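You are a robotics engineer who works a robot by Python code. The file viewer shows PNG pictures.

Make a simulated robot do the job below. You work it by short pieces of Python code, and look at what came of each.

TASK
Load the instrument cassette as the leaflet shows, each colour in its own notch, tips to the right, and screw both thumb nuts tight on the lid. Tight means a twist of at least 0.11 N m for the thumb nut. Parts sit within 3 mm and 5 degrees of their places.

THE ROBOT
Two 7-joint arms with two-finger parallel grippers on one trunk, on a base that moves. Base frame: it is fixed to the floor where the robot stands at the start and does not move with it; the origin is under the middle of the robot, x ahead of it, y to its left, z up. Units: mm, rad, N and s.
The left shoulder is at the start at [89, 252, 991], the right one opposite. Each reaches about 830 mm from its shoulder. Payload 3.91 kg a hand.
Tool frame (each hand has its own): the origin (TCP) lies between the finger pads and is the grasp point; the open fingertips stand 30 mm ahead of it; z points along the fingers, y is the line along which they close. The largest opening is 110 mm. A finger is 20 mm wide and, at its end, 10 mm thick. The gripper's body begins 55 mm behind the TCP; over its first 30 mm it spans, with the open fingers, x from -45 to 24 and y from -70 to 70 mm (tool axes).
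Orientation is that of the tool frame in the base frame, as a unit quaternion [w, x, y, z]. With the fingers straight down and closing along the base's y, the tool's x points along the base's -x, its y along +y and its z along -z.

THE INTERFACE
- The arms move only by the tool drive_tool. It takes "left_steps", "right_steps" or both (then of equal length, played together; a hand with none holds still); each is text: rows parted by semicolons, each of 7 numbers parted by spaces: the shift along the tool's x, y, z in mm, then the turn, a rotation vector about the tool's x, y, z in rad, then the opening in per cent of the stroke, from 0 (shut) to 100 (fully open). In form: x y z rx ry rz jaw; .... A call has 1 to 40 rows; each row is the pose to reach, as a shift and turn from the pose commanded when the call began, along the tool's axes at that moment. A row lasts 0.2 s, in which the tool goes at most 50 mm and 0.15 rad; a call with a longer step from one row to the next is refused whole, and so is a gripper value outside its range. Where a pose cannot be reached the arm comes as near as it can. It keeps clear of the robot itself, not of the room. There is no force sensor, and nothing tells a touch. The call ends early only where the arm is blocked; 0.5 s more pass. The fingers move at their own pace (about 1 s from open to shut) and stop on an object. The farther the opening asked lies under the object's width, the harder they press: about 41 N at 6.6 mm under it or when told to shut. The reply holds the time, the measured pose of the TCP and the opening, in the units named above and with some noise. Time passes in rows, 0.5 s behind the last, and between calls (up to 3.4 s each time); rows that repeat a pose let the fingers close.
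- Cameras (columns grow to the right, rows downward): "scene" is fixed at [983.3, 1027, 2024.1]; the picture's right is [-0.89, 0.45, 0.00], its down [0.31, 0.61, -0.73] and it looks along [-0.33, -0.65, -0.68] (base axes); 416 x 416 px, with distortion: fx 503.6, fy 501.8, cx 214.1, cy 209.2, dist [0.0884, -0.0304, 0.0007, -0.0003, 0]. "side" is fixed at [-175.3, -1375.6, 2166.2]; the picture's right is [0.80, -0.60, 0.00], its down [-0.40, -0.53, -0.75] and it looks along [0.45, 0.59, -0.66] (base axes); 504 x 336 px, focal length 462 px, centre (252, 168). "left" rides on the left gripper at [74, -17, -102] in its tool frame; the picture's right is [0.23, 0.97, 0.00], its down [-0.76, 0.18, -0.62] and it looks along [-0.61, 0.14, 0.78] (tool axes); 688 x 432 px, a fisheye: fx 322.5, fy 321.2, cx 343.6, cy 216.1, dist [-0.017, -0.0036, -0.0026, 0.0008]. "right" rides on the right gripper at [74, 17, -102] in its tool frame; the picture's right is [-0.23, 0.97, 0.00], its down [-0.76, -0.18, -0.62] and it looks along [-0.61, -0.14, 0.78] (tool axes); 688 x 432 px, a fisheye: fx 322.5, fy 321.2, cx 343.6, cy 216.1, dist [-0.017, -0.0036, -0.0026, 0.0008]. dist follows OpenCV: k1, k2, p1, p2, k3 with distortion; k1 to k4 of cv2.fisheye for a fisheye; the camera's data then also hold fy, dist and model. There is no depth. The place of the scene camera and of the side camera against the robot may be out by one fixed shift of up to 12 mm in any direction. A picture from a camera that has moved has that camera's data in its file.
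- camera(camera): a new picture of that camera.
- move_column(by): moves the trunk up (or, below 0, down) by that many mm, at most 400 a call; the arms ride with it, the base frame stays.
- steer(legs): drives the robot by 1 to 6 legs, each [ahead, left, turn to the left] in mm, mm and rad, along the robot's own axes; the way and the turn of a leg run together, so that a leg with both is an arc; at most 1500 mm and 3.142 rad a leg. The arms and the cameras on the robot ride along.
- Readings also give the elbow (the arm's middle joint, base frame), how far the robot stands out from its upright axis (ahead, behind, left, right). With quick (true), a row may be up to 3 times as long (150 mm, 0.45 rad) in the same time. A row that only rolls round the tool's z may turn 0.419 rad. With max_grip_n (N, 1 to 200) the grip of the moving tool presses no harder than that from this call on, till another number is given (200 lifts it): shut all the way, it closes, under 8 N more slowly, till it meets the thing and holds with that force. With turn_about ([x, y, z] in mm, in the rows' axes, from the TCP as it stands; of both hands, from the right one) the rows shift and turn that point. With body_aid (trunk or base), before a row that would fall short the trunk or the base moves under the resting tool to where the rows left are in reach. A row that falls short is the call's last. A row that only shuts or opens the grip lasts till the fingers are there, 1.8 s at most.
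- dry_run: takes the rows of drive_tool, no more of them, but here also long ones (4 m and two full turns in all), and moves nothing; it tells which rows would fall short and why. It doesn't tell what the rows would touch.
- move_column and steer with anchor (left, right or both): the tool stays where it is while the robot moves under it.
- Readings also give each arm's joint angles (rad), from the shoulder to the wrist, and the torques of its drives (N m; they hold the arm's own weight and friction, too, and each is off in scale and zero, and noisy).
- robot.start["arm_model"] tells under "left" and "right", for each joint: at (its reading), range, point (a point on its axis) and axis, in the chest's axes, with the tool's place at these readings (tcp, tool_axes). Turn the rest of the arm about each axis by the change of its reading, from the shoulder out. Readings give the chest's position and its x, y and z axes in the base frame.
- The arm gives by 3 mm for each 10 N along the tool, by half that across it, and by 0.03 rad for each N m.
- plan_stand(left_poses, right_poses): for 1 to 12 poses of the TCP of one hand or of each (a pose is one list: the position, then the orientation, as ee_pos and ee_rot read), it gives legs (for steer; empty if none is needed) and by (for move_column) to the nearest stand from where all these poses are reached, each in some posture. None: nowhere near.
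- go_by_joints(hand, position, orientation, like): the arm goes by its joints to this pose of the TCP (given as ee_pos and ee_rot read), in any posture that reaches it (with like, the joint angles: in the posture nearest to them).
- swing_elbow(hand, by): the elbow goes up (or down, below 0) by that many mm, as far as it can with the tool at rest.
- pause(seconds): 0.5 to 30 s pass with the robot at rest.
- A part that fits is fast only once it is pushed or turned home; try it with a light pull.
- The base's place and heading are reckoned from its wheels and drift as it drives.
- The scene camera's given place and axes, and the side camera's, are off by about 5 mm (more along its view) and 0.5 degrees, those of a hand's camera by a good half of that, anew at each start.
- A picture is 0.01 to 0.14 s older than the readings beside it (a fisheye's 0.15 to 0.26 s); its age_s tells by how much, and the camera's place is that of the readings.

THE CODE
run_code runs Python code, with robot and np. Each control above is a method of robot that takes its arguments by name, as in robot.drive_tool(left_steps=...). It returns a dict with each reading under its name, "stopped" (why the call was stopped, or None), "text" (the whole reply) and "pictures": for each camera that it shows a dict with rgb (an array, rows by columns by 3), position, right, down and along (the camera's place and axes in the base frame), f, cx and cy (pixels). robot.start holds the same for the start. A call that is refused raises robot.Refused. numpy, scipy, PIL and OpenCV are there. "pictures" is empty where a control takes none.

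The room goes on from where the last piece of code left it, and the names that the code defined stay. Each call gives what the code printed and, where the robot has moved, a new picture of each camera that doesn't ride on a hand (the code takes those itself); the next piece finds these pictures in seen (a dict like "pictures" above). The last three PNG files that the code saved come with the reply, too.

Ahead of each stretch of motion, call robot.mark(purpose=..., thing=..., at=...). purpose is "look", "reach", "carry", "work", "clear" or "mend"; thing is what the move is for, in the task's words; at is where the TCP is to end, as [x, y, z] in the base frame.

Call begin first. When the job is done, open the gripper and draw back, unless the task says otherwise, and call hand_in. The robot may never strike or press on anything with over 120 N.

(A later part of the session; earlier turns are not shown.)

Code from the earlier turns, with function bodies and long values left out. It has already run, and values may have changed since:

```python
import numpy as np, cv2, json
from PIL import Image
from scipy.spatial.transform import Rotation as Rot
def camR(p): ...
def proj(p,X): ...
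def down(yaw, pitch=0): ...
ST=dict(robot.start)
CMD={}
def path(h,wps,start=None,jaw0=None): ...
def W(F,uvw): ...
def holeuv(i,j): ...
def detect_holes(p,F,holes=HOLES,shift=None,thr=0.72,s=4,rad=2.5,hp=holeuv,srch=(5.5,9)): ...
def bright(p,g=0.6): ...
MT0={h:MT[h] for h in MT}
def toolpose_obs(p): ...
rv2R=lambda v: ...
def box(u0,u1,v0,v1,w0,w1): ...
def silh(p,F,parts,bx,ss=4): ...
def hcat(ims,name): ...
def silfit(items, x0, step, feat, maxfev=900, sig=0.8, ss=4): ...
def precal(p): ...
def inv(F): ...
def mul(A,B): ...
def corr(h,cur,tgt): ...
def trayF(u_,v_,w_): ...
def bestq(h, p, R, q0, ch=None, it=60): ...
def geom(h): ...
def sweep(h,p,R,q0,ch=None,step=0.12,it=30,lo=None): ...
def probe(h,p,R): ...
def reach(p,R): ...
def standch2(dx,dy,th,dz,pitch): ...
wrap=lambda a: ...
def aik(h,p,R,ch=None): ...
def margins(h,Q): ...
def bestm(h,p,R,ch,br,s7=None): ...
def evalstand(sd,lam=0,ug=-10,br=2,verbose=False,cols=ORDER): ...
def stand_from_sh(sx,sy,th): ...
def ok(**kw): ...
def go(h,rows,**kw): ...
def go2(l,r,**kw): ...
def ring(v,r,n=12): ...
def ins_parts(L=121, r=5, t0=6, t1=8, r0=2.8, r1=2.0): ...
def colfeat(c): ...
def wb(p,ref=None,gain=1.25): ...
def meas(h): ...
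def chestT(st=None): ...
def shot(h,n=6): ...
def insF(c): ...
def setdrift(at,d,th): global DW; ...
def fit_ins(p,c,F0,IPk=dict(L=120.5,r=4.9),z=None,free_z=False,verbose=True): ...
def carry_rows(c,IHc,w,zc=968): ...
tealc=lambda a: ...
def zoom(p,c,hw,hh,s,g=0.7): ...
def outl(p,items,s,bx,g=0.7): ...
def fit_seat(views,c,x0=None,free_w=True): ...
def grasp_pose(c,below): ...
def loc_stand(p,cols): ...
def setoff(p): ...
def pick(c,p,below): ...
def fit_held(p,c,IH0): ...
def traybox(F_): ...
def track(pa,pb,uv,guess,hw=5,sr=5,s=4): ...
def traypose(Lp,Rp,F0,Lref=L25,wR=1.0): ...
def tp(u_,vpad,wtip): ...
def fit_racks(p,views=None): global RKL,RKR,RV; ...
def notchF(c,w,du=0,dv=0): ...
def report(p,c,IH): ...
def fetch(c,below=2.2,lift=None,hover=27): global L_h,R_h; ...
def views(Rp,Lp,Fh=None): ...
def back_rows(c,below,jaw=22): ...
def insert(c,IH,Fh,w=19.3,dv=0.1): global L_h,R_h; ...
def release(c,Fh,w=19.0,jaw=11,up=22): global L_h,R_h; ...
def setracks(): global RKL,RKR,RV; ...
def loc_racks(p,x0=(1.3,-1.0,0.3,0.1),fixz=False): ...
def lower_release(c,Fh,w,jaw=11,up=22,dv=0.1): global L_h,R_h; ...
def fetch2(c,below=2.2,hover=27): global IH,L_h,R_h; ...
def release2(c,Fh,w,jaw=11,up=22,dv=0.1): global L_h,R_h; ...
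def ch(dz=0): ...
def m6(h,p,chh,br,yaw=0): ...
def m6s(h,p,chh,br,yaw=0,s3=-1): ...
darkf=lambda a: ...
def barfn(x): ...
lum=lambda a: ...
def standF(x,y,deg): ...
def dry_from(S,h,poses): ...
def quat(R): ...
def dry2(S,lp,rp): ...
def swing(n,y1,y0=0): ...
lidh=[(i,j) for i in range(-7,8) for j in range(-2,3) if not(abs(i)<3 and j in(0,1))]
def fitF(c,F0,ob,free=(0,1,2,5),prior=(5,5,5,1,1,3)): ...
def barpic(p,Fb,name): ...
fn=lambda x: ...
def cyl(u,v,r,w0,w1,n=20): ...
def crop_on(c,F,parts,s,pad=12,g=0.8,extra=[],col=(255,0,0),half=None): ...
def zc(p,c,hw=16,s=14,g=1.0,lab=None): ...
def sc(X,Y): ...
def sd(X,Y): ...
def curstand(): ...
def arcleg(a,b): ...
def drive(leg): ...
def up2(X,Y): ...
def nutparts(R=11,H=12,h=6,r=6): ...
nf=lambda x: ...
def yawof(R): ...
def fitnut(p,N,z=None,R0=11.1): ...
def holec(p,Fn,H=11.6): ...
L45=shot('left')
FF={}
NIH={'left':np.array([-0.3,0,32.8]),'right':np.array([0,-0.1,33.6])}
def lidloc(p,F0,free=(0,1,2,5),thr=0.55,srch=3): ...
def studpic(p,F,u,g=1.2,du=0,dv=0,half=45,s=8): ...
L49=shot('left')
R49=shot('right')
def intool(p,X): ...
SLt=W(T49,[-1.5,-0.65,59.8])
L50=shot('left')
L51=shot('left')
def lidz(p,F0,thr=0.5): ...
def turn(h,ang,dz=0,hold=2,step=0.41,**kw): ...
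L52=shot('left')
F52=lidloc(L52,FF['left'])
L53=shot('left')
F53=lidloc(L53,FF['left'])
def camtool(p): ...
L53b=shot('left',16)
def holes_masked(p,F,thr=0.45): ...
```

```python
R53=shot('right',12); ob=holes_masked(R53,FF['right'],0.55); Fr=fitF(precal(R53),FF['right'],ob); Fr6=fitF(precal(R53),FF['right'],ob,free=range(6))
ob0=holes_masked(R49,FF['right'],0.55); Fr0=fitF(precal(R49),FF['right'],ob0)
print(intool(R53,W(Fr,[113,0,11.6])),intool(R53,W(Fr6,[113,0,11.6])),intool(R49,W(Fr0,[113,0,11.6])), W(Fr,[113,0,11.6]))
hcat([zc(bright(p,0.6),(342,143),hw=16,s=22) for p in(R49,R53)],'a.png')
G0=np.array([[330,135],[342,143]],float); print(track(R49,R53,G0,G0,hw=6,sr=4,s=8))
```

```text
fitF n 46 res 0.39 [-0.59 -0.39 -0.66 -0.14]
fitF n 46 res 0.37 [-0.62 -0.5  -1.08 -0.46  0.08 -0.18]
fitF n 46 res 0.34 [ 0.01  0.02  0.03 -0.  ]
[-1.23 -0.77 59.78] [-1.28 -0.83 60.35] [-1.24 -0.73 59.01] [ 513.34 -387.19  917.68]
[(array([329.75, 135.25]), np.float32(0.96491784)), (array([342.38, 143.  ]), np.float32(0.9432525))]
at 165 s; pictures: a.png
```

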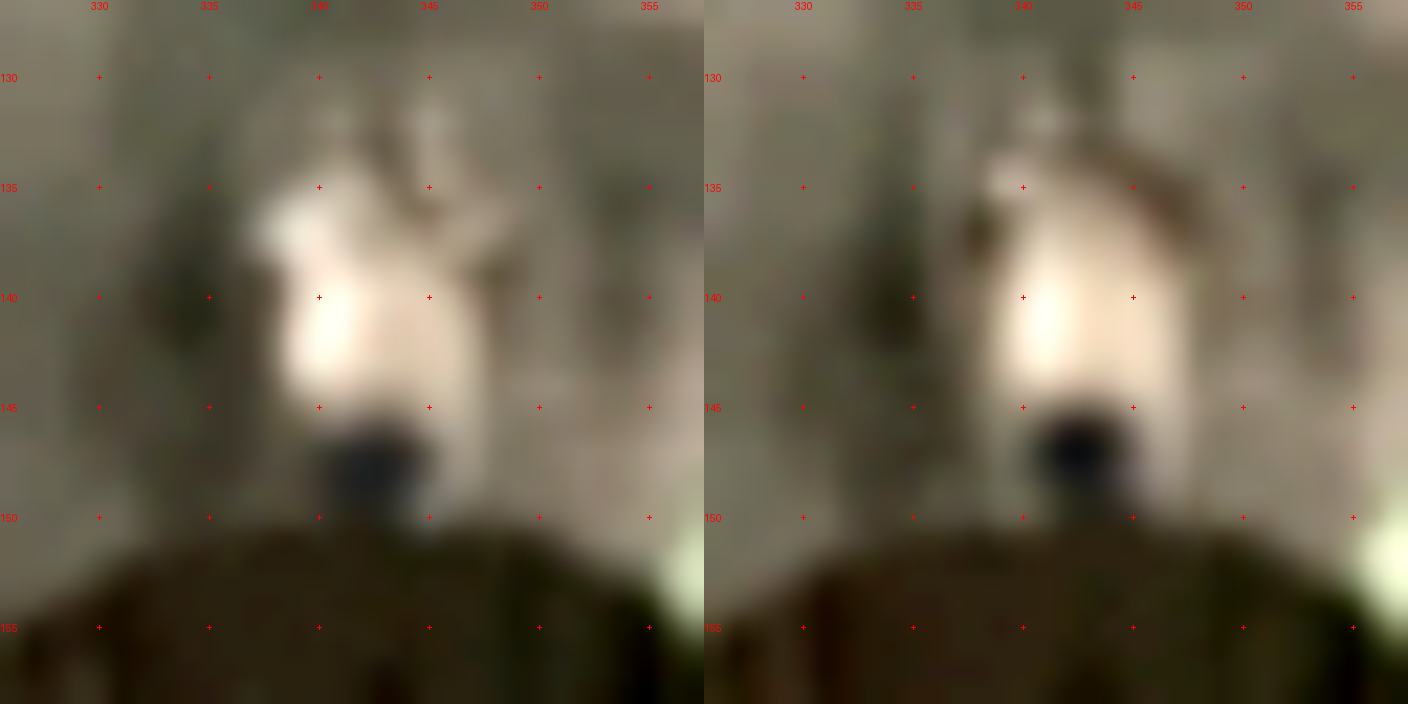

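```python
T53=toolpose_obs(R53); SRt=W(T53,[-1.3,-0.65,59.3]); FF['right']=Fr
nb=W(T53,NIH['right']); Rl=rv2R(0.7*Rot.from_matrix(down(yawof(T53[1]))@T53[1].T).as_rotvec())
cur=(nb,np.eye(3)); c1=corr('right',cur,(SRt+[0,0,3],Rl)); c2=corr('right',cur,(SRt+[0,0,-7.0],Rl))
rr=path('right',[dict(p=c1[0],R=c1[1],n=2),dict(p=c2[0],n=4,hold=2)])
pl=CMD['left'][0]
ll=path('left',[dict(n=2),dict(p=pl+[0,0,2.8],n=2),dict(jaw=28,n=2)])
robot.mark(purpose='carry',thing='right thumb nut',at=[float(v) for v in SRt+[0,0,28.6]])
go2(ll,rr)
R54=shot('right'); L54=shot('left')
def nutin(p,h):
    ob=holes_masked(p,FF[h],0.5); Fk=fitF(precal(p),FF[h],ob); x=mul(inv(Fk),(W(toolpose_obs(p),NIH[h]),np.eye(3)))[0]; print(h,'nut in lid',x,'| z err',toolpose_obs(p)[0][2]-p['cmd'][0][2]); return Fk
Fk=nutin(R54,'right'); nutin(L54,'left')
hcat([studpic(R54,Fk,113,g=0.6,half=55,s=7),zoom(L54,(345,160),55,55,7)],'a.png')
```

```text
left t 166.4 pos [ 484.24 -163.89  948.4 ] err [-0.03  0.75  2.05] rot err deg [-0.38 -0.13 -0.37] open 31.1 stopped None
   q [2.393, 0.454, -1.318, 1.953, -1.281, 1.81, -2.773] tau [16.88, 1.37, 8.51, -2.02, 0.02, 0.02, 0.0] elbow [458.5, 132.3, 1052.9] chest [128.7, -230.9, 1002.0]
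right t 166.4 pos [ 514.16 -386.46  948.1 ] err [2.04 0.7  2.99] rot err deg [-0.01 -0.46 -0.3 ] open 19.9 stopped None
   q [-0.456, 2.494, 1.44, 1.923, 1.983, -1.597, -2.834] tau [14.61, 2.21, 6.23, -1.11, 0.49, 0.39, -0.05] elbow [389.6, -667.5, 1120.5] chest [128.7, -230.9, 1002.0]
fitF n 41 res 0.42 [-0.21 -0.68  0.44  0.05]
right nut in lid [112.81   0.94   7.49] | z err 2.4997913826606464
fitF n 3 res 0.03 [-0.8   0.07  0.45 -0.16]
left nut in lid [-111.73   -0.14    7.49] | z err 2.0062489862367556
at 166 s; pictures: scene, side, a.png
```

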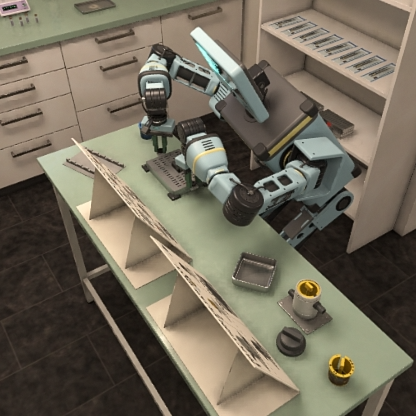

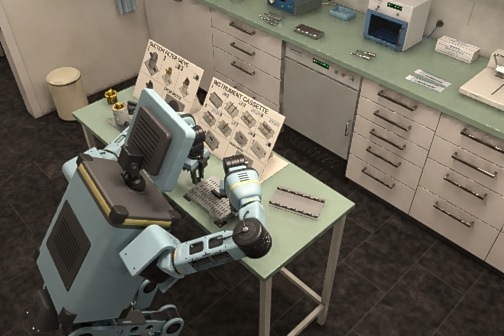

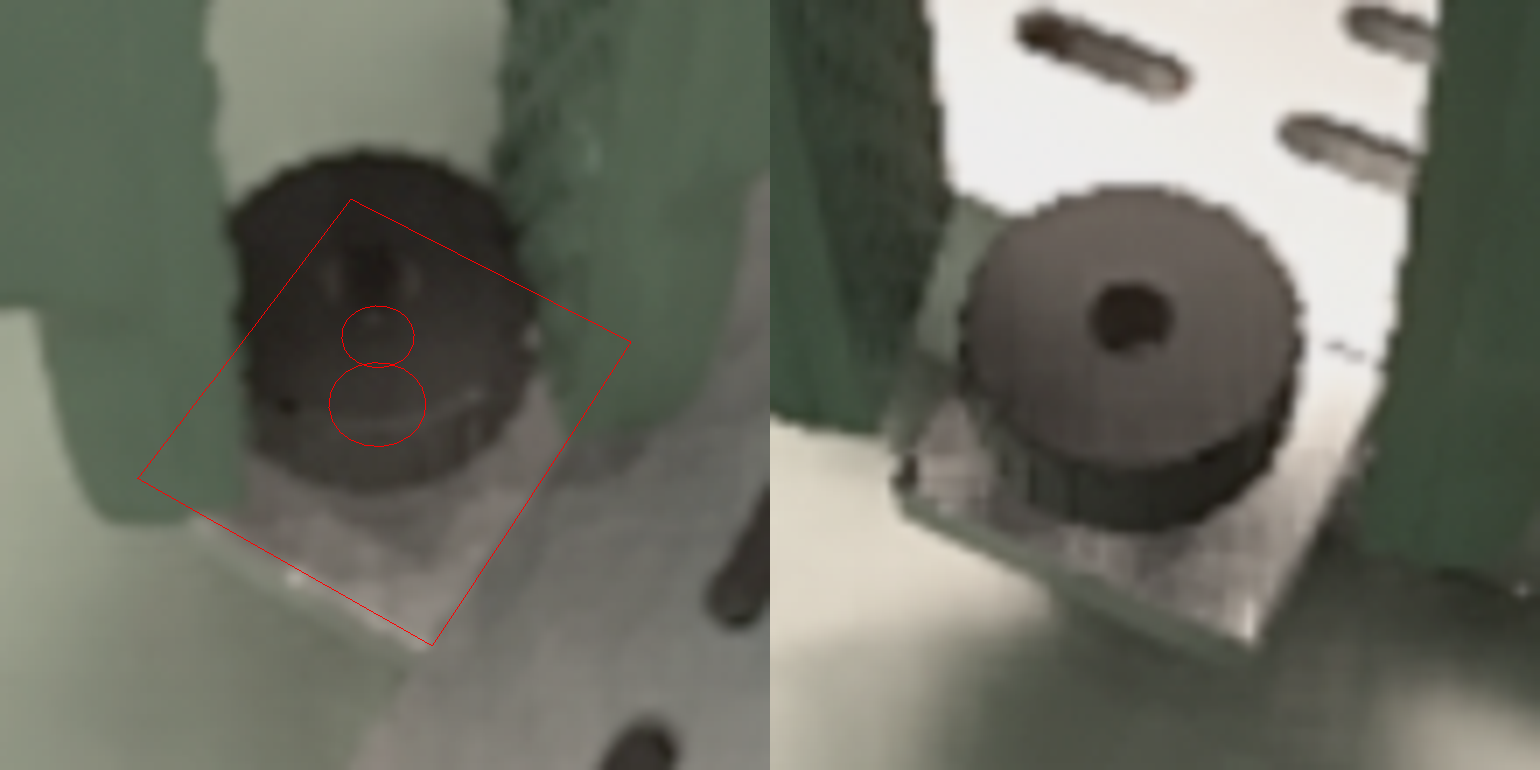

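```python
def roll(h,ang,dp=(0,0,0),n=14,hold=2,**k): return path(h,[dict(p=CMD[h][0]+np.array(dp,float),rv=[0,0,ang],n=n,hold=hold,**k)])
robot.mark(purpose='work',thing='right thumb nut',at=[float(v) for v in SRt+[0,0,27]])
go2(roll('left',-5.7),roll('right',5.7,(0,0,-1.0)))
print([l for l in ST['text'].split('\n') if 'allow' in l])
R55=shot('right'); L55=shot('left'); Fk=nutin(R55,'right'); Fl=nutin(L55,'left')
hcat([studpic(R55,Fk,113,g=0.6,half=55,s=7),zoom(L55,(345,160),55,55,7)],'a.png')
```

```text
left t 169.8 pos [ 484.15 -163.19  946.5 ] err [-0.12  1.45  0.15] rot err deg [-0.39  0.06 -0.48] open 31.1 stopped None
   q [2.88, 0.443, -1.878, 1.955, -0.997, 1.375, 2.726] tau [15.24, 1.5, 7.52, -4.17, -0.08, 0.03, -0.08] elbow [401.3, 131.7, 1181.8] chest [128.4, -232.0, 1003.6]
right t 169.8 pos [ 513.96 -386.96  946.5 ] err [1.83 0.2  2.39] rot err deg [ 0.09 -0.15 -0.25] open 19.8 stopped None
   q [-0.194, 2.56, 1.107, 1.923, 2.145, -1.377, 2.747] tau [12.97, 1.51, 5.4, -2.85, 0.19, 0.16, -0.1] elbow [364.3, -648.9, 1181.0] chest [128.4, -232.0, 1003.6]
["left joints allow a turn about the tool's z of: [5.934, -0.175]", "right joints allow a turn about the tool's z of: [0.175, -5.934]"]
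fitF n 26 res 0.26 [-0.5   0.63  1.07 -0.01]
right nut in lid [112.57  -0.03   5.74] | z err 2.378958077655284
fitF n 3 res 0.04 [-0.17  0.04 -0.52  0.5 ]
left nut in lid [-113.03    0.53    6.65] | z err 0.18937764743168373
at 170 s; pictures: scene, side, a.png
```

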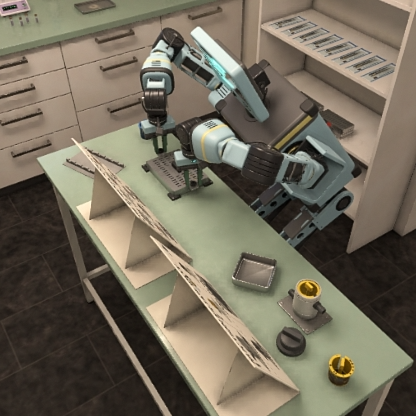

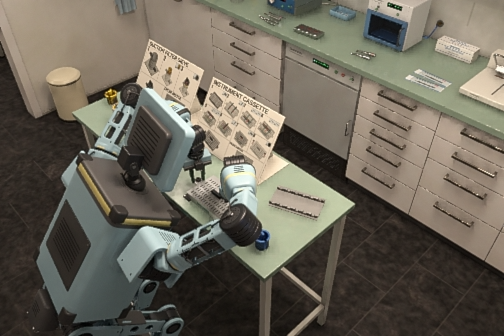

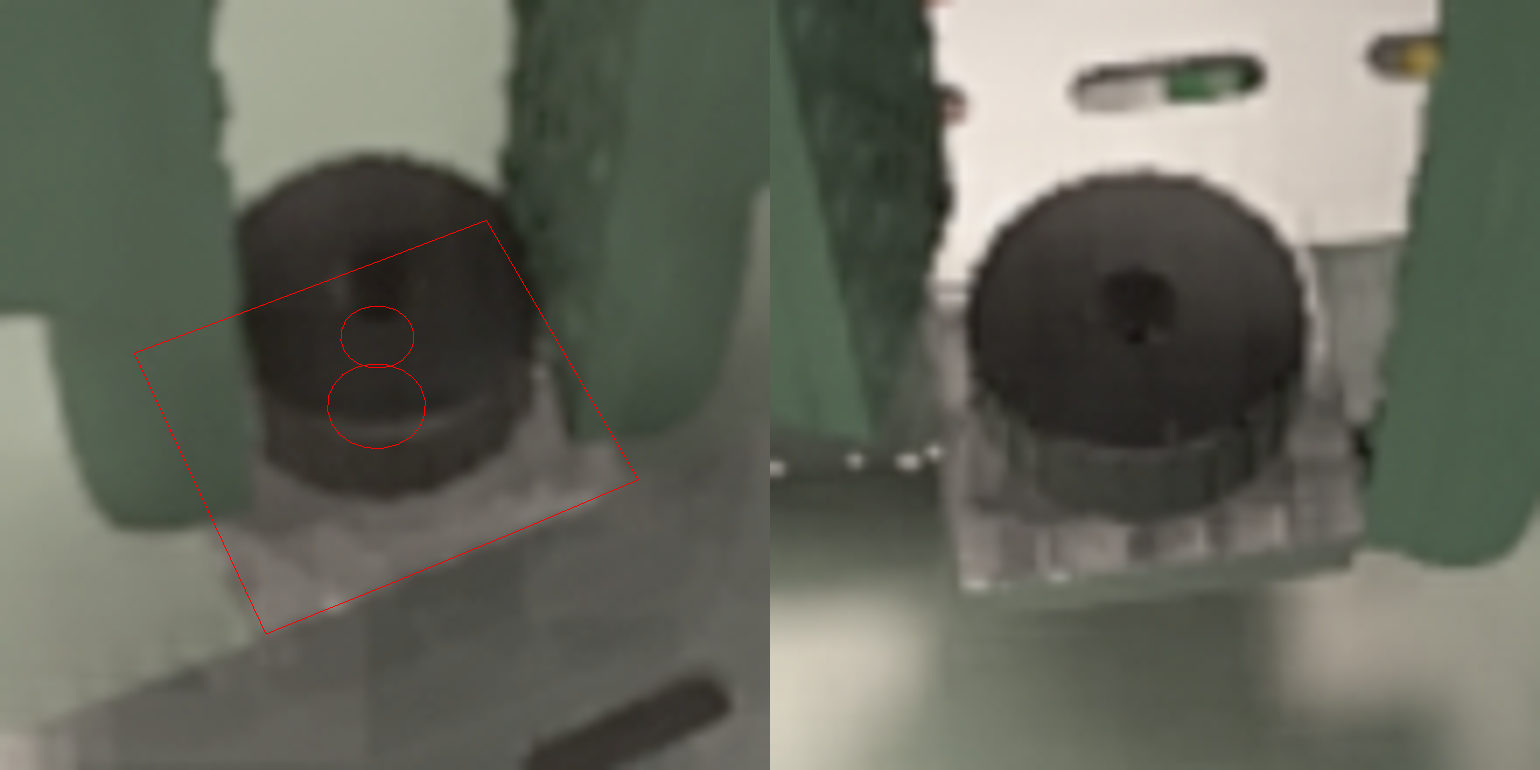

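```python
def nutpose(p,h,wn):
    """nut in the tool frame from its outline; wn = expected tool z of its underside"""
    c=precal(p); T=toolpose_obs(p)
    nf=lambda x:(mul(T,(np.array([x[0],x[1],wn]),np.diag([1.,-1,-1]))),nutparts(11.05,11.8,3.5,7))
    x=silfit([(c,nf)],[0,0],[.6,.6],lum,maxfev=120); print(h,'nut in tool',x); return x,crop_on(c,*nf(x),7,half=45,g=0.6)
x,im=nutpose(L55,'left',33.5); im.save('a.png')
T=toolpose_obs(L55); dl=T[1]@np.array([x[0],x[1],0.5]); print(dl)
assert np.abs(x).max()<2
ll=path('left',[dict(p=CMD['left'][0]+dl,n=1),dict(jaw=0,n=1,hold=3)])
rr=path('right',[dict(n=2),dict(p=CMD['right'][0]+[0,0,2.0],n=1),dict(jaw=28,n=2)])
robot.mark(purpose='work',thing='thumb nuts',at=[float(SLt[0]),float(SLt[1]),943.])
go2(ll,rr,max_grip_n=16)
```

```text
left nut in tool [0.46 0.75]
[ 0.84  0.28 -0.5 ]
left t 171.6 pos [ 483.74 -163.78  947.  ] err [-1.36  0.58  1.15] rot err deg [-0.39  0.06 -0.55] open 19.7 stopped None
   q [2.85, 0.45, -1.852, 1.955, -1.018, 1.395, 2.74] tau [15.59, 1.84, 6.73, -4.56, -0.23, 0.49, -0.04] elbow [406.9, 133.0, 1173.3] chest [127.7, -231.7, 1003.0]
right t 171.6 pos [ 512.86 -387.56  946.5 ] err [ 0.73 -0.39  0.39] rot err deg [ 0.09 -0.15 -0.25] open 30.9 stopped None
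   q [-0.195, 2.56, 1.105, 1.93, 2.143, -1.372, 2.752] tau [15.78, 0.59, 7.14, -3.92, -0.02, 0.02, -0.04] elbow [364.3, -648.9, 1181.0] chest [127.7, -231.7, 1003.0]
at 172 s; pictures: scene, side, a.png
```

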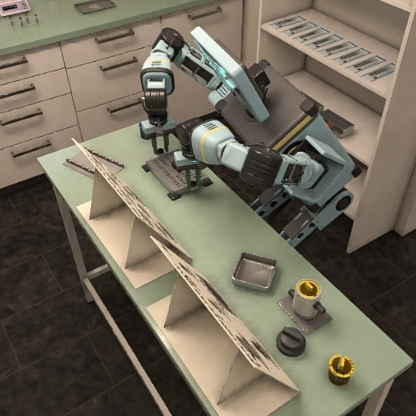

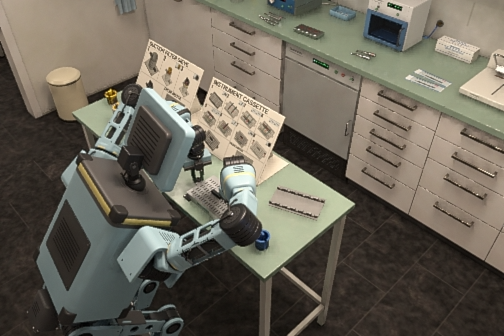

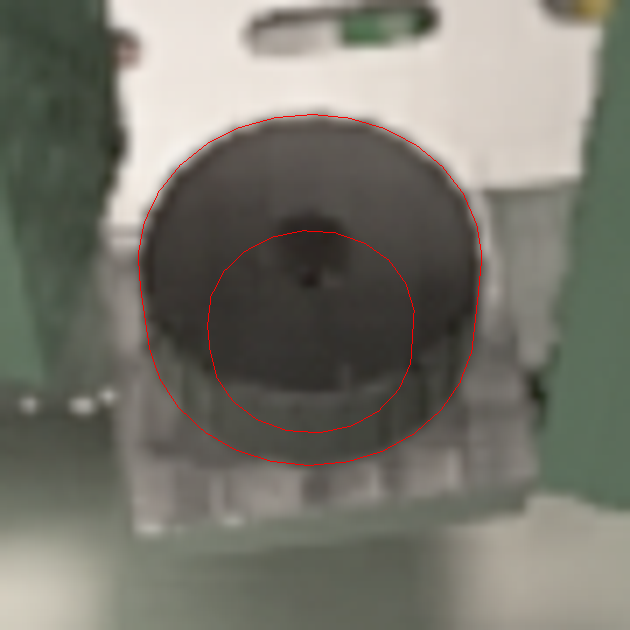

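```python
L56=shot('left'); x,im0=nutpose(L56,'left',33.0); nutin(L56,'left')
assert np.abs(x).max()<1.3
go2(roll('left',5.7,(0,0,-2.0)),roll('right',-5.7))
L57=shot('left'); R57=shot('right'); Fl=nutin(L57,'left'); Fk=nutin(R57,'right')
x,im1=nutpose(L57,'left',33.0); xr,im2=nutpose(R57,'right',33.8)
hcat([im0,im1,im2],'a.png')
hcat([zoom(p,(345,175),75,60,5) for p in(L53b,L57)],'b.png')
```

```text
left nut in tool [ 0.41 -0.15]
Traceback (most recent call last):
  File "code143", line 12, in nutin
    ob=holes_masked(p,FF[h],0.5); Fk=fitF(precal(p),FF[h],ob); x=mul(inv(Fk),(W(toolpose_obs(p),NIH[h]),np.eye(3)))[0]; print(h,'nut in lid',x,'| z err',toolpose_obs(p)[0][2]-p['cmd'][0][2]); return Fk
                                     ~~~~^^^^^^^^^^^^^^^^^^^^
  File "code104", line 16, in fitF
    s=least_squares(lambda z:np.r_[(proj(c,W(Fo(z),Xl))-U).ravel()/0.25,z/np.array(prior)[free]],np.zeros(len(free)),loss='soft_l1',f_scale=1.5)
  File "code104", line 16, in <lambda>
    s=least_squares(lambda z:np.r_[(proj(c,W(Fo(z),Xl))-U).ravel()/0.25,z/np.array(prior)[free]],np.zeros(len(free)),loss='soft_l1',f_scale=1.5)
                                           ~^^^^^^^^^^
  File "code13", line 5, in W
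    def W(F,uvw): return F[0]+np.array(uvw,float)@F[1].T
                              ~~~~~~~~~~~~~~~~~~~^~~~~~~
ValueError: matmul: Input operand 1 has a mismatch in its core dimension 0, with gufunc signature (n?,k),(k,m?)->(n?,m?) (size 3 is different from 0)
at 172 s; pictures: none, as the robot has not moved
```

```python
R56=shot('right')
hcat([Image.fromarray(bright(p,0.9)['rgb']).rotate(180).crop((140,130,548,360)).resize((816,460),Image.BICUBIC) for p in(L55,L56)],'a.png')
hcat([Image.fromarray(bright(p,0.8)['rgb']).rotate(180).crop((140,170,548,432)).resize((816,524),Image.BICUBIC) for p in(R55,R56)],'b.png')
def nutin(p,h):
    for thr,sr in((0.5,2),(0.45,4)):
        try:
            c=precal(p); ob,sh=detect_holes(c,FF[h],lidh,srch=(sr,sr),thr=0.6); F0=(W(FF[h],[sh[0],sh[1],0]),FF[h][1])
            ob=holes_masked(p,F0,thr); Fk=fitF(precal(p),F0,ob); x=mul(inv(Fk),(W(toolpose_obs(p),NIH[h]),np.eye(3)))[0]; print(h,'nut in lid',x,'| z err',toolpose_obs(p)[0][2]-p['cmd'][0][2]); return Fk
        except Exception as e: print('no fit')
    return FF[h]
nutin(L56,'left'); nutin(R56,'right')
```

```text
fitF n 1 res 0.00 [ 0.02 -0.07  0.03  0.03]
left nut in lid [-112.59    1.01    5.87] | z err 0.466443262958137
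fitF n 26 res 0.38 [0.04 0.61 1.66 0.2 ]
right nut in lid [112.1   -1.01   4.84] | z err 0.07620750858870906
at 172 s; pictures: a.png, b.png
```

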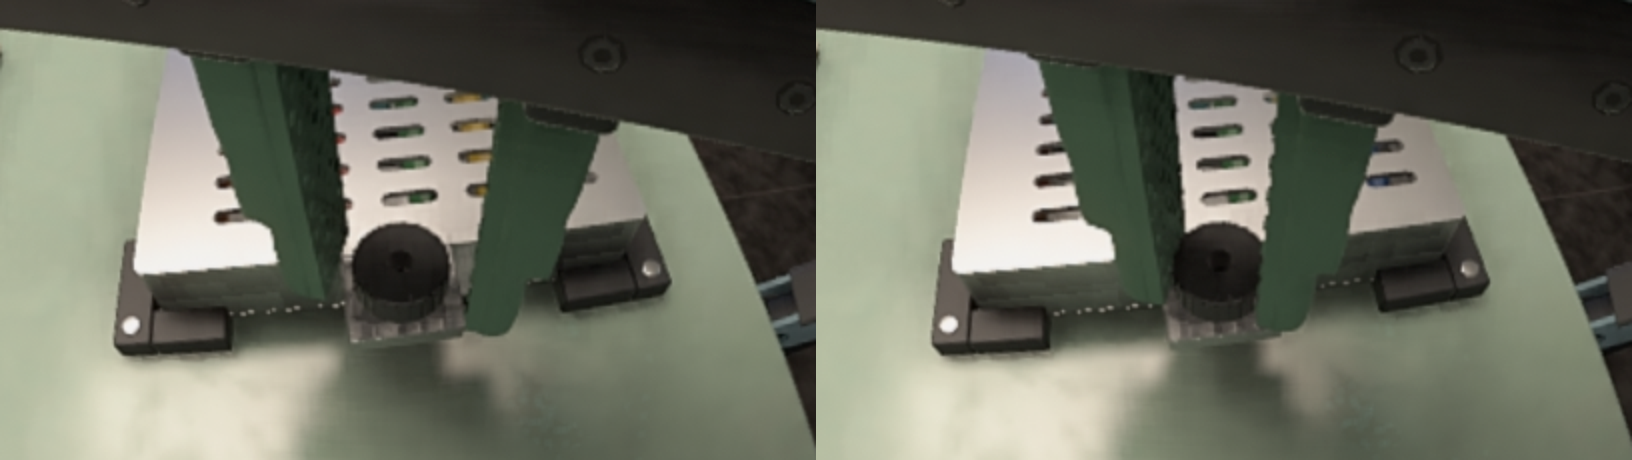

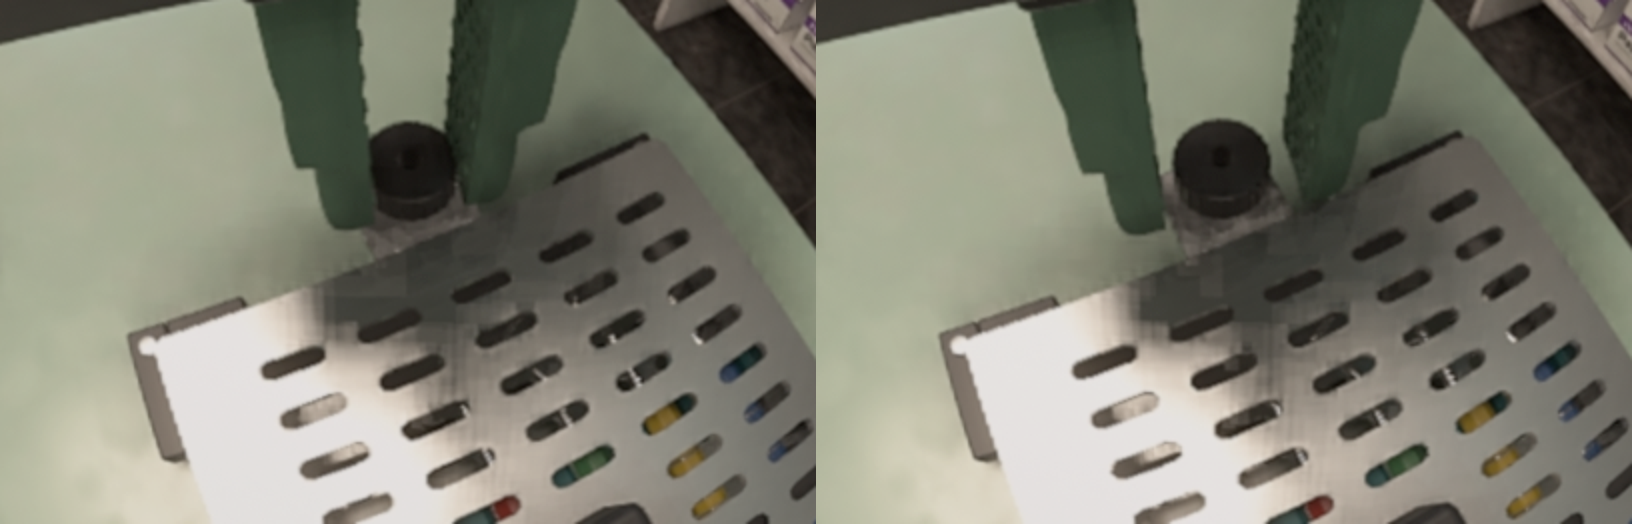

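```python
go2(roll('left',5.7,(0,0,-2.0)),roll('right',-5.7))
L57=shot('left'); R57=shot('right'); Fl=nutin(L57,'left'); Fk=nutin(R57,'right')
x,im1=nutpose(L57,'left',33.0); xr,im2=nutpose(R57,'right',33.8)
hcat([im0,im1,im2],'a.png')
hcat([zoom(p,(345,175),75,60,5) for p in(L53b,L57)],'b.png')
```

```text
left t 174.9 pos [ 484.84 -164.29  946.6 ] err [-0.27  0.07  2.75] rot err deg [-0.48 -0.06 -0.62] open 19.6 stopped None
   q [2.374, 0.454, -1.311, 1.951, -1.295, 1.817, -2.78] tau [15.05, 0.32, 6.75, -1.46, 0.17, -0.03, -0.11] elbow [458.6, 133.8, 1054.7] chest [127.5, -231.5, 1002.5]
right t 174.9 pos [ 512.96 -386.76  947.6 ] err [0.83 0.41 1.49] rot err deg [-0.22 -0.05  0.06] open 30.9 stopped None
   q [-0.634, 2.492, 1.651, 1.927, 1.894, -1.733, -2.784] tau [17.04, 0.32, 7.91, -2.28, 0.03, 0.07, -0.06] elbow [403.9, -666.7, 1078.2] chest [127.5, -231.5, 1002.5]
fitF n 4 res 0.07 [-0.17 -0.35  0.81 -0.63]
left nut in lid [-112.44    1.24    5.06] | z err 2.4414842714427323
fitF n 41 res 0.42 [0.34 0.27 1.73 0.5 ]
right nut in lid [112.09  -0.63   5.5 ] | z err 0.8064552313013564
left nut in tool [ 0.41 -0.14]
right nut in tool [-0.49  1.53]
at 175 s; pictures: scene, side, a.png, b.png
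```

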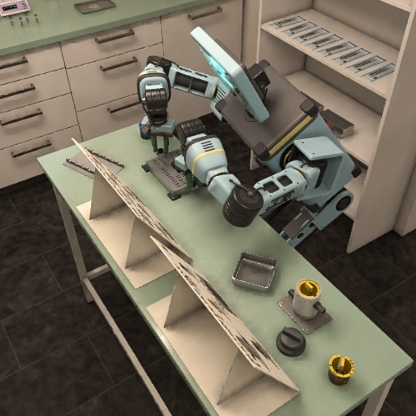

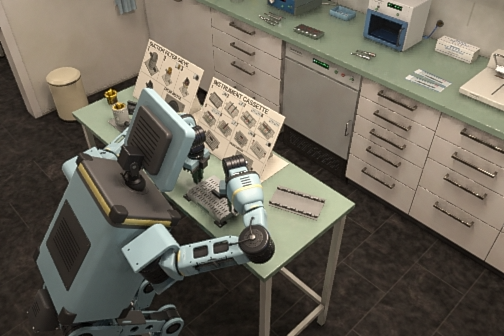

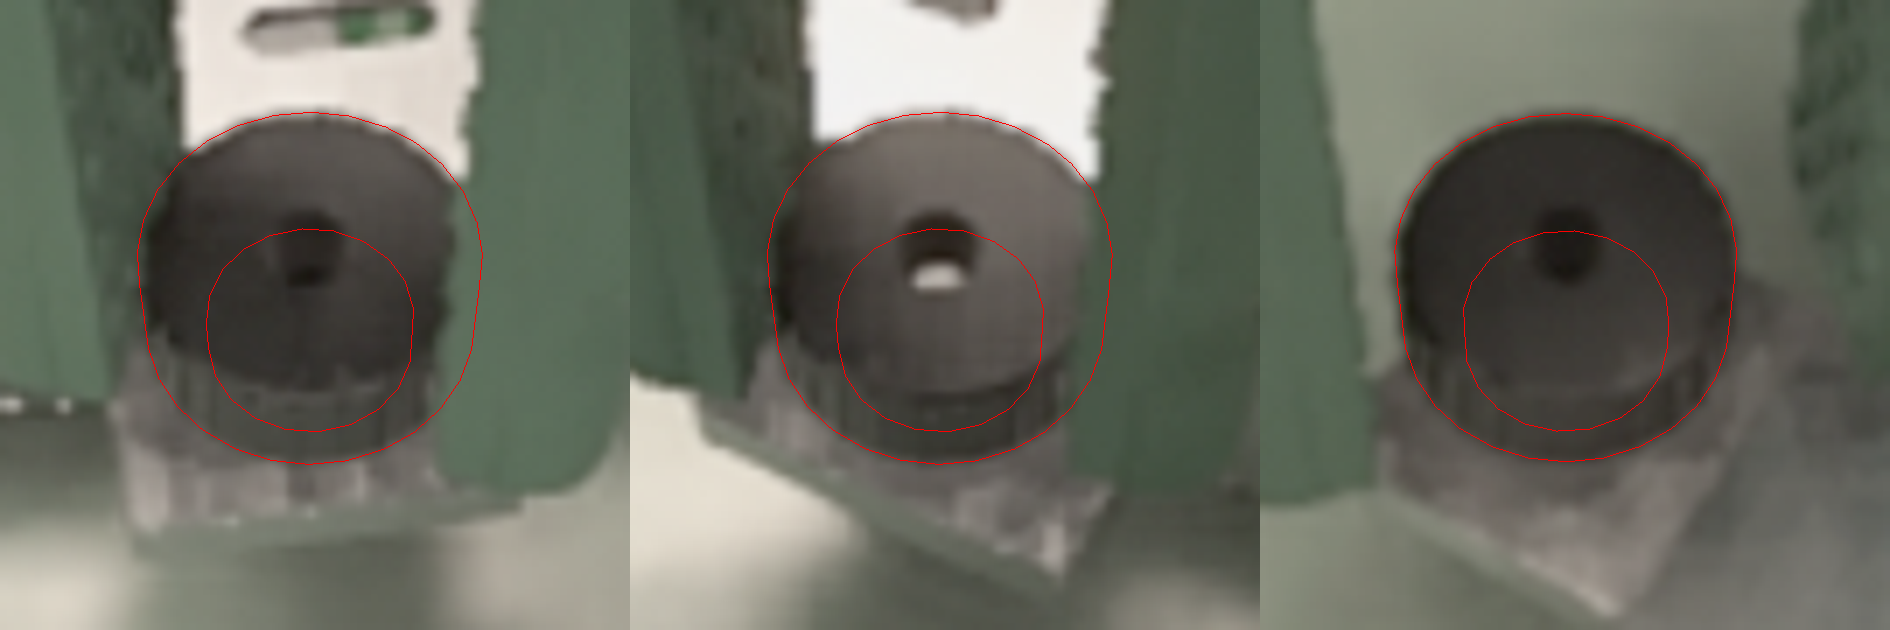

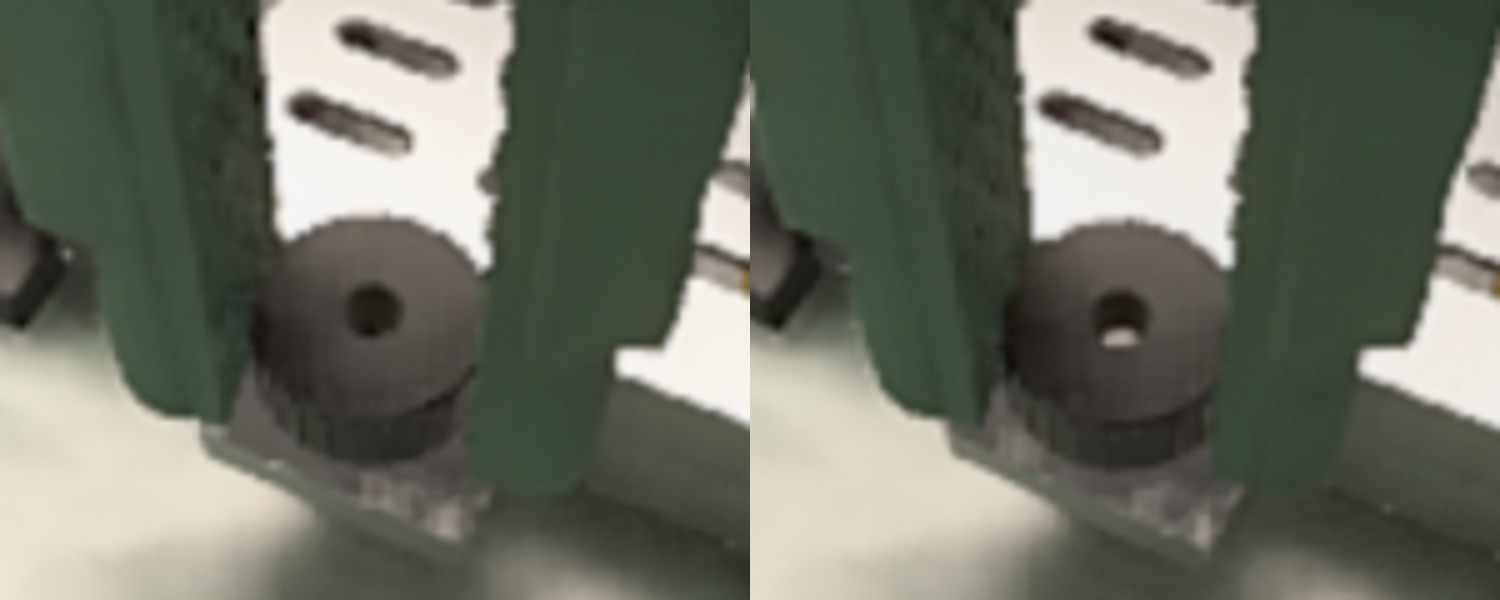

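```python
def swap(hc,ho,p,dxyz,up,grip=16):
    T=toolpose_obs(p); dl=T[1]@np.array(dxyz,float)
    rows={hc:path(hc,[dict(p=CMD[hc][0]+dl,n=1),dict(jaw=0,n=1,hold=3)]),ho:path(ho,[dict(p=CMD[ho][0]+[0,0,up],n=1),dict(jaw=28,n=1,hold=3)])}
    go2(rows['left'],rows['right'],max_grip_n=grip)
swap('right','left',R57,(-0.1,1.4,0.0),1.0)
R58=shot('right'); x,im0=nutpose(R58,'right',33.2); assert np.abs(x).max()<1.3
go2(roll('left',-5.7),roll('right',5.7,(0,0,-1.8)))
L59=shot('left'); R59=shot('right'); nutin(L59,'left'); nutin(R59,'right')
x,im1=nutpose(R59,'right',33.2); xl,im2=nutpose(L59,'left',34.2)
hcat([im0,im1,im2],'a.png')
hcat([zoom(p,(345,175),60,60,4) for p in(R55,R59,L55,L59)],'b.png')
```

```text
left t 176.8 pos [ 484.84 -164.29  946.7 ] err [-0.27  0.07  1.85] rot err deg [-0.48 -0.06 -0.69] open 30.9 stopped None
   q [2.374, 0.454, -1.311, 1.953, -1.295, 1.817, -2.78] tau [17.25, 1.03, 8.37, -2.11, 0.06, 0.04, -0.01] elbow [458.6, 133.8, 1054.7] chest [128.4, -231.2, 1004.0]
right t 176.8 pos [ 513.25 -387.76  946.9 ] err [0.07 0.33 0.79] rot err deg [-0.11  0.   -0.09] open 20.9 stopped None
   q [-0.634, 2.491, 1.649, 1.923, 1.892, -1.733, -2.786] tau [17.58, 0.2, 8.09, -2.27, -0.05, -0.02, -0.08] elbow [403.9, -666.7, 1078.2] chest [128.4, -231.2, 1004.0]
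right nut in tool [-0.18 -0.13]
left t 180.2 pos [ 486.35 -163.5   946.6 ] err [1.24 0.87 1.75] rot err deg [-0.41 -0.1  -0.48] open 30.9 stopped None
   q [2.878, 0.445, -1.88, 1.955, -0.998, 1.375, 2.724] tau [15.69, 0.41, 7.55, -4.69, 0.09, 0.12, -0.06] elbow [402.7, 133.2, 1180.7] chest [128.1, -231.5, 1003.8]
right t 180.2 pos [ 514.15 -388.96  946.4 ] err [ 0.96 -0.88  2.09] rot err deg [ 0.01 -0.07 -0.33] open 19.9 stopped None
   q [-0.188, 2.56, 1.096, 1.925, 2.149, -1.37, 2.744] tau [14.99, 2.14, 6.73, -3.75, 0.15, 0.58, -0.09] elbow [360.2, -649.6, 1181.5] chest [128.1, -231.5, 1003.8]
fitF n 3 res 0.09 [ 0.14  0.51 -0.28  0.73]
left nut in lid [-113.69    0.48    5.92] | z err 1.2011342002319907
fitF n 26 res 0.34 [ 0.1   1.69  2.03 -0.93]
right nut in lid [113.78  -0.03   4.45] | z err 1.8502988540477645
right nut in tool [ 0.83 -0.04]
left nut in tool [-0.62  1.06]
at 180 s; pictures: scene, side, a.png, b.png
```

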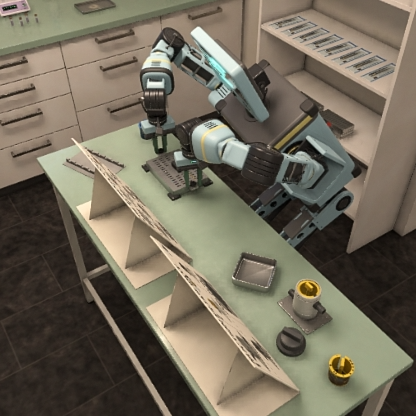

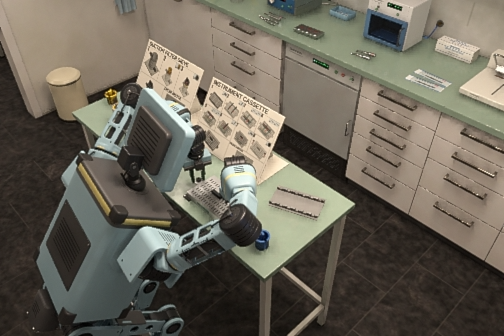

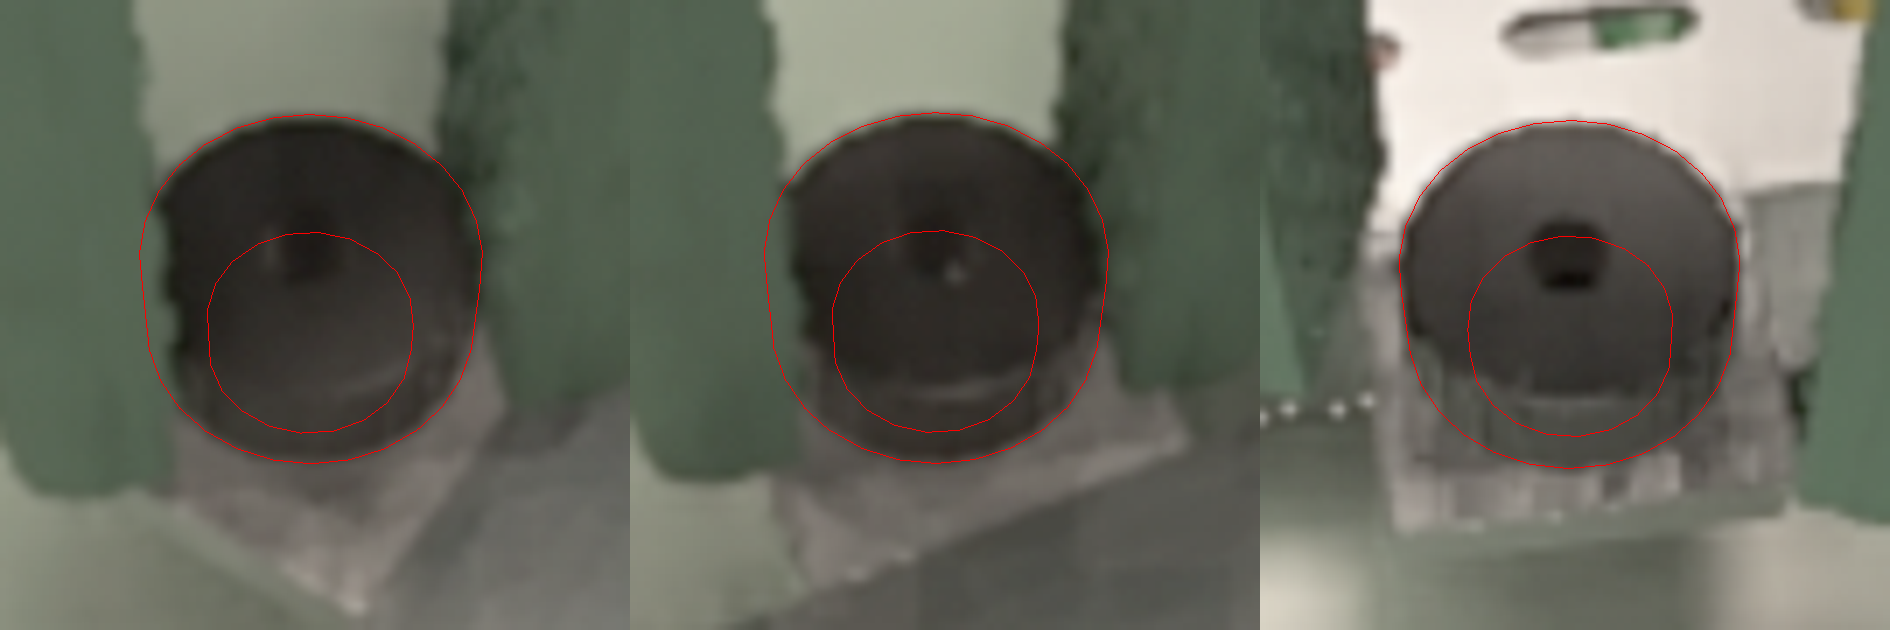

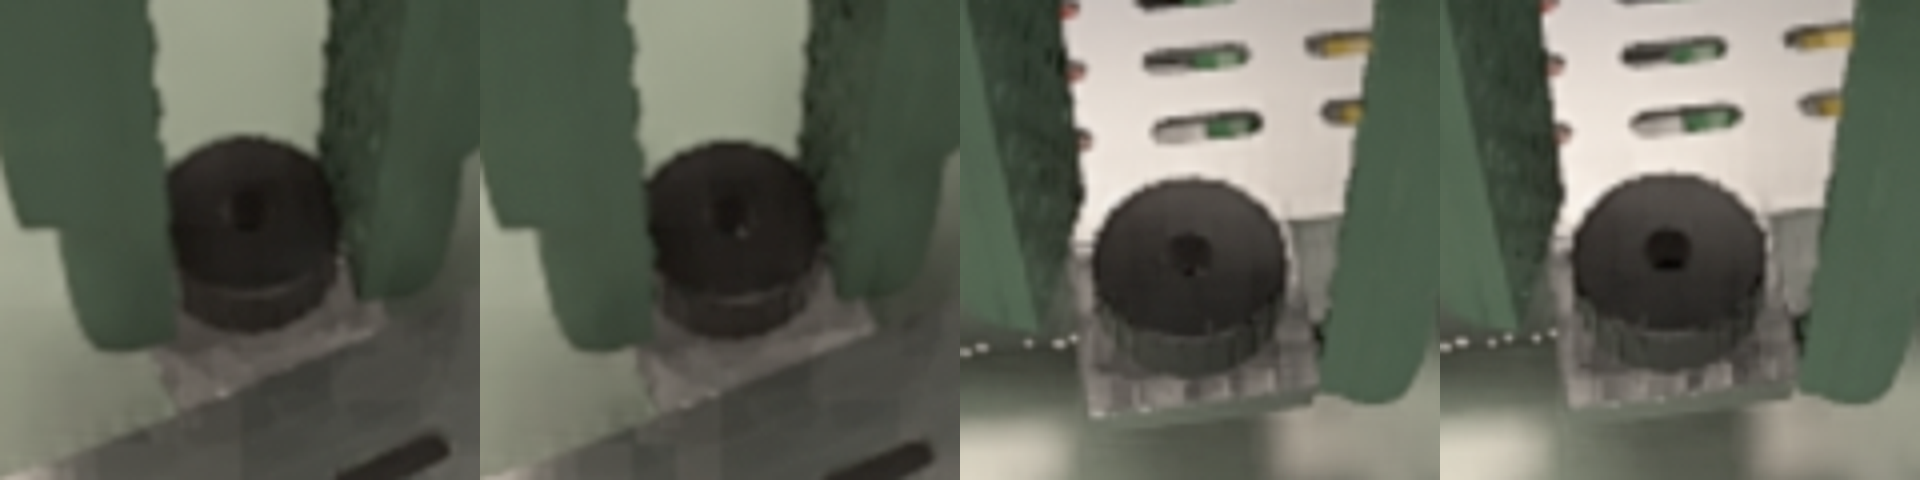

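```python
swap('left','right',L59,(-0.4,1.0,0.9),1.0)
L60=shot('left'); x,im0=nutpose(L60,'left',33.2); assert np.abs(x).max()<1.4
go2(roll('left',5.7,(0,0,-1.3)),roll('right',-5.7))
L61=shot('left'); R61=shot('right'); nutin(L61,'left'); nutin(R61,'right')
x,im1=nutpose(L61,'left',33.2); xr,im2=nutpose(R61,'right',33.8)
hcat([im0,im1,im2],'a.png')
hcat([zoom(p,(345,175),60,60,4) for p in(L57,L61,R57,R61)],'b.png')
```

```text
left t 181.6 pos [ 484.55 -163.39  944.5 ] err [-1.44  1.59  0.55] rot err deg [-0.32 -0.03 -0.48] open 20.7 stopped None
   q [2.836, 0.45, -1.841, 1.955, -1.028, 1.403, 2.747] tau [15.36, 0.61, 7.93, -4.48, -0.02, -0.05, -0.01] elbow [409.2, 131.8, 1173.3] chest [128.6, -232.4, 1004.0]
right t 181.6 pos [ 515.25 -388.47  946.4 ] err [ 2.06 -0.39  1.09] rot err deg [0.1  0.01 0.08] open 30.8 stopped None
   q [-0.192, 2.562, 1.096, 1.925, 2.147, -1.368, 2.737] tau [16.35, 0.71, 7.21, -4.02, 0.0, 0.01, -0.07] elbow [358.5, -646.9, 1183.1] chest [128.6, -232.4, 1004.0]
left nut in tool [-0.91  0.18]
left t 185.0 pos [ 486.24 -165.    943.3 ] err [ 0.25 -0.02  0.65] rot err deg [-0.57  0.01 -0.94] open 19.7 stopped None
   q [2.365, 0.45, -1.302, 1.95, -1.3, 1.826, -2.784] tau [16.73, 1.02, 8.13, -2.22, -0.27, -0.23, 0.03] elbow [458.7, 133.7, 1046.8] chest [129.2, -232.1, 1002.6]
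right t 185.0 pos [ 514.54 -389.87  945.2 ] err [ 1.36 -1.78 -0.11] rot err deg [-0.11  0.    0.06] open 30.8 stopped None
   q [-0.67, 2.489, 1.693, 1.925, 1.874, -1.761, -2.78] tau [18.12, 0.54, 8.0, -1.89, 0.08, 0.05, -0.03] elbow [406.8, -665.5, 1068.2] chest [129.2, -232.1, 1002.6]
fitF n 5 res 0.04 [ 0.65 -0.2  -0.2  -0.39]
left nut in lid [-112.04    1.31    2.61] | z err 0.17829795277907579
fitF n 38 res 0.46 [ 0.25  0.77  0.75 -0.49]
right nut in lid [113.86   1.05   4.37] | z err -0.5166876038136934
left nut in tool [-0.4   0.07]
right nut in tool [-0.45 -0.72]
at 185 s; pictures: scene, side, a.png, b.png
```

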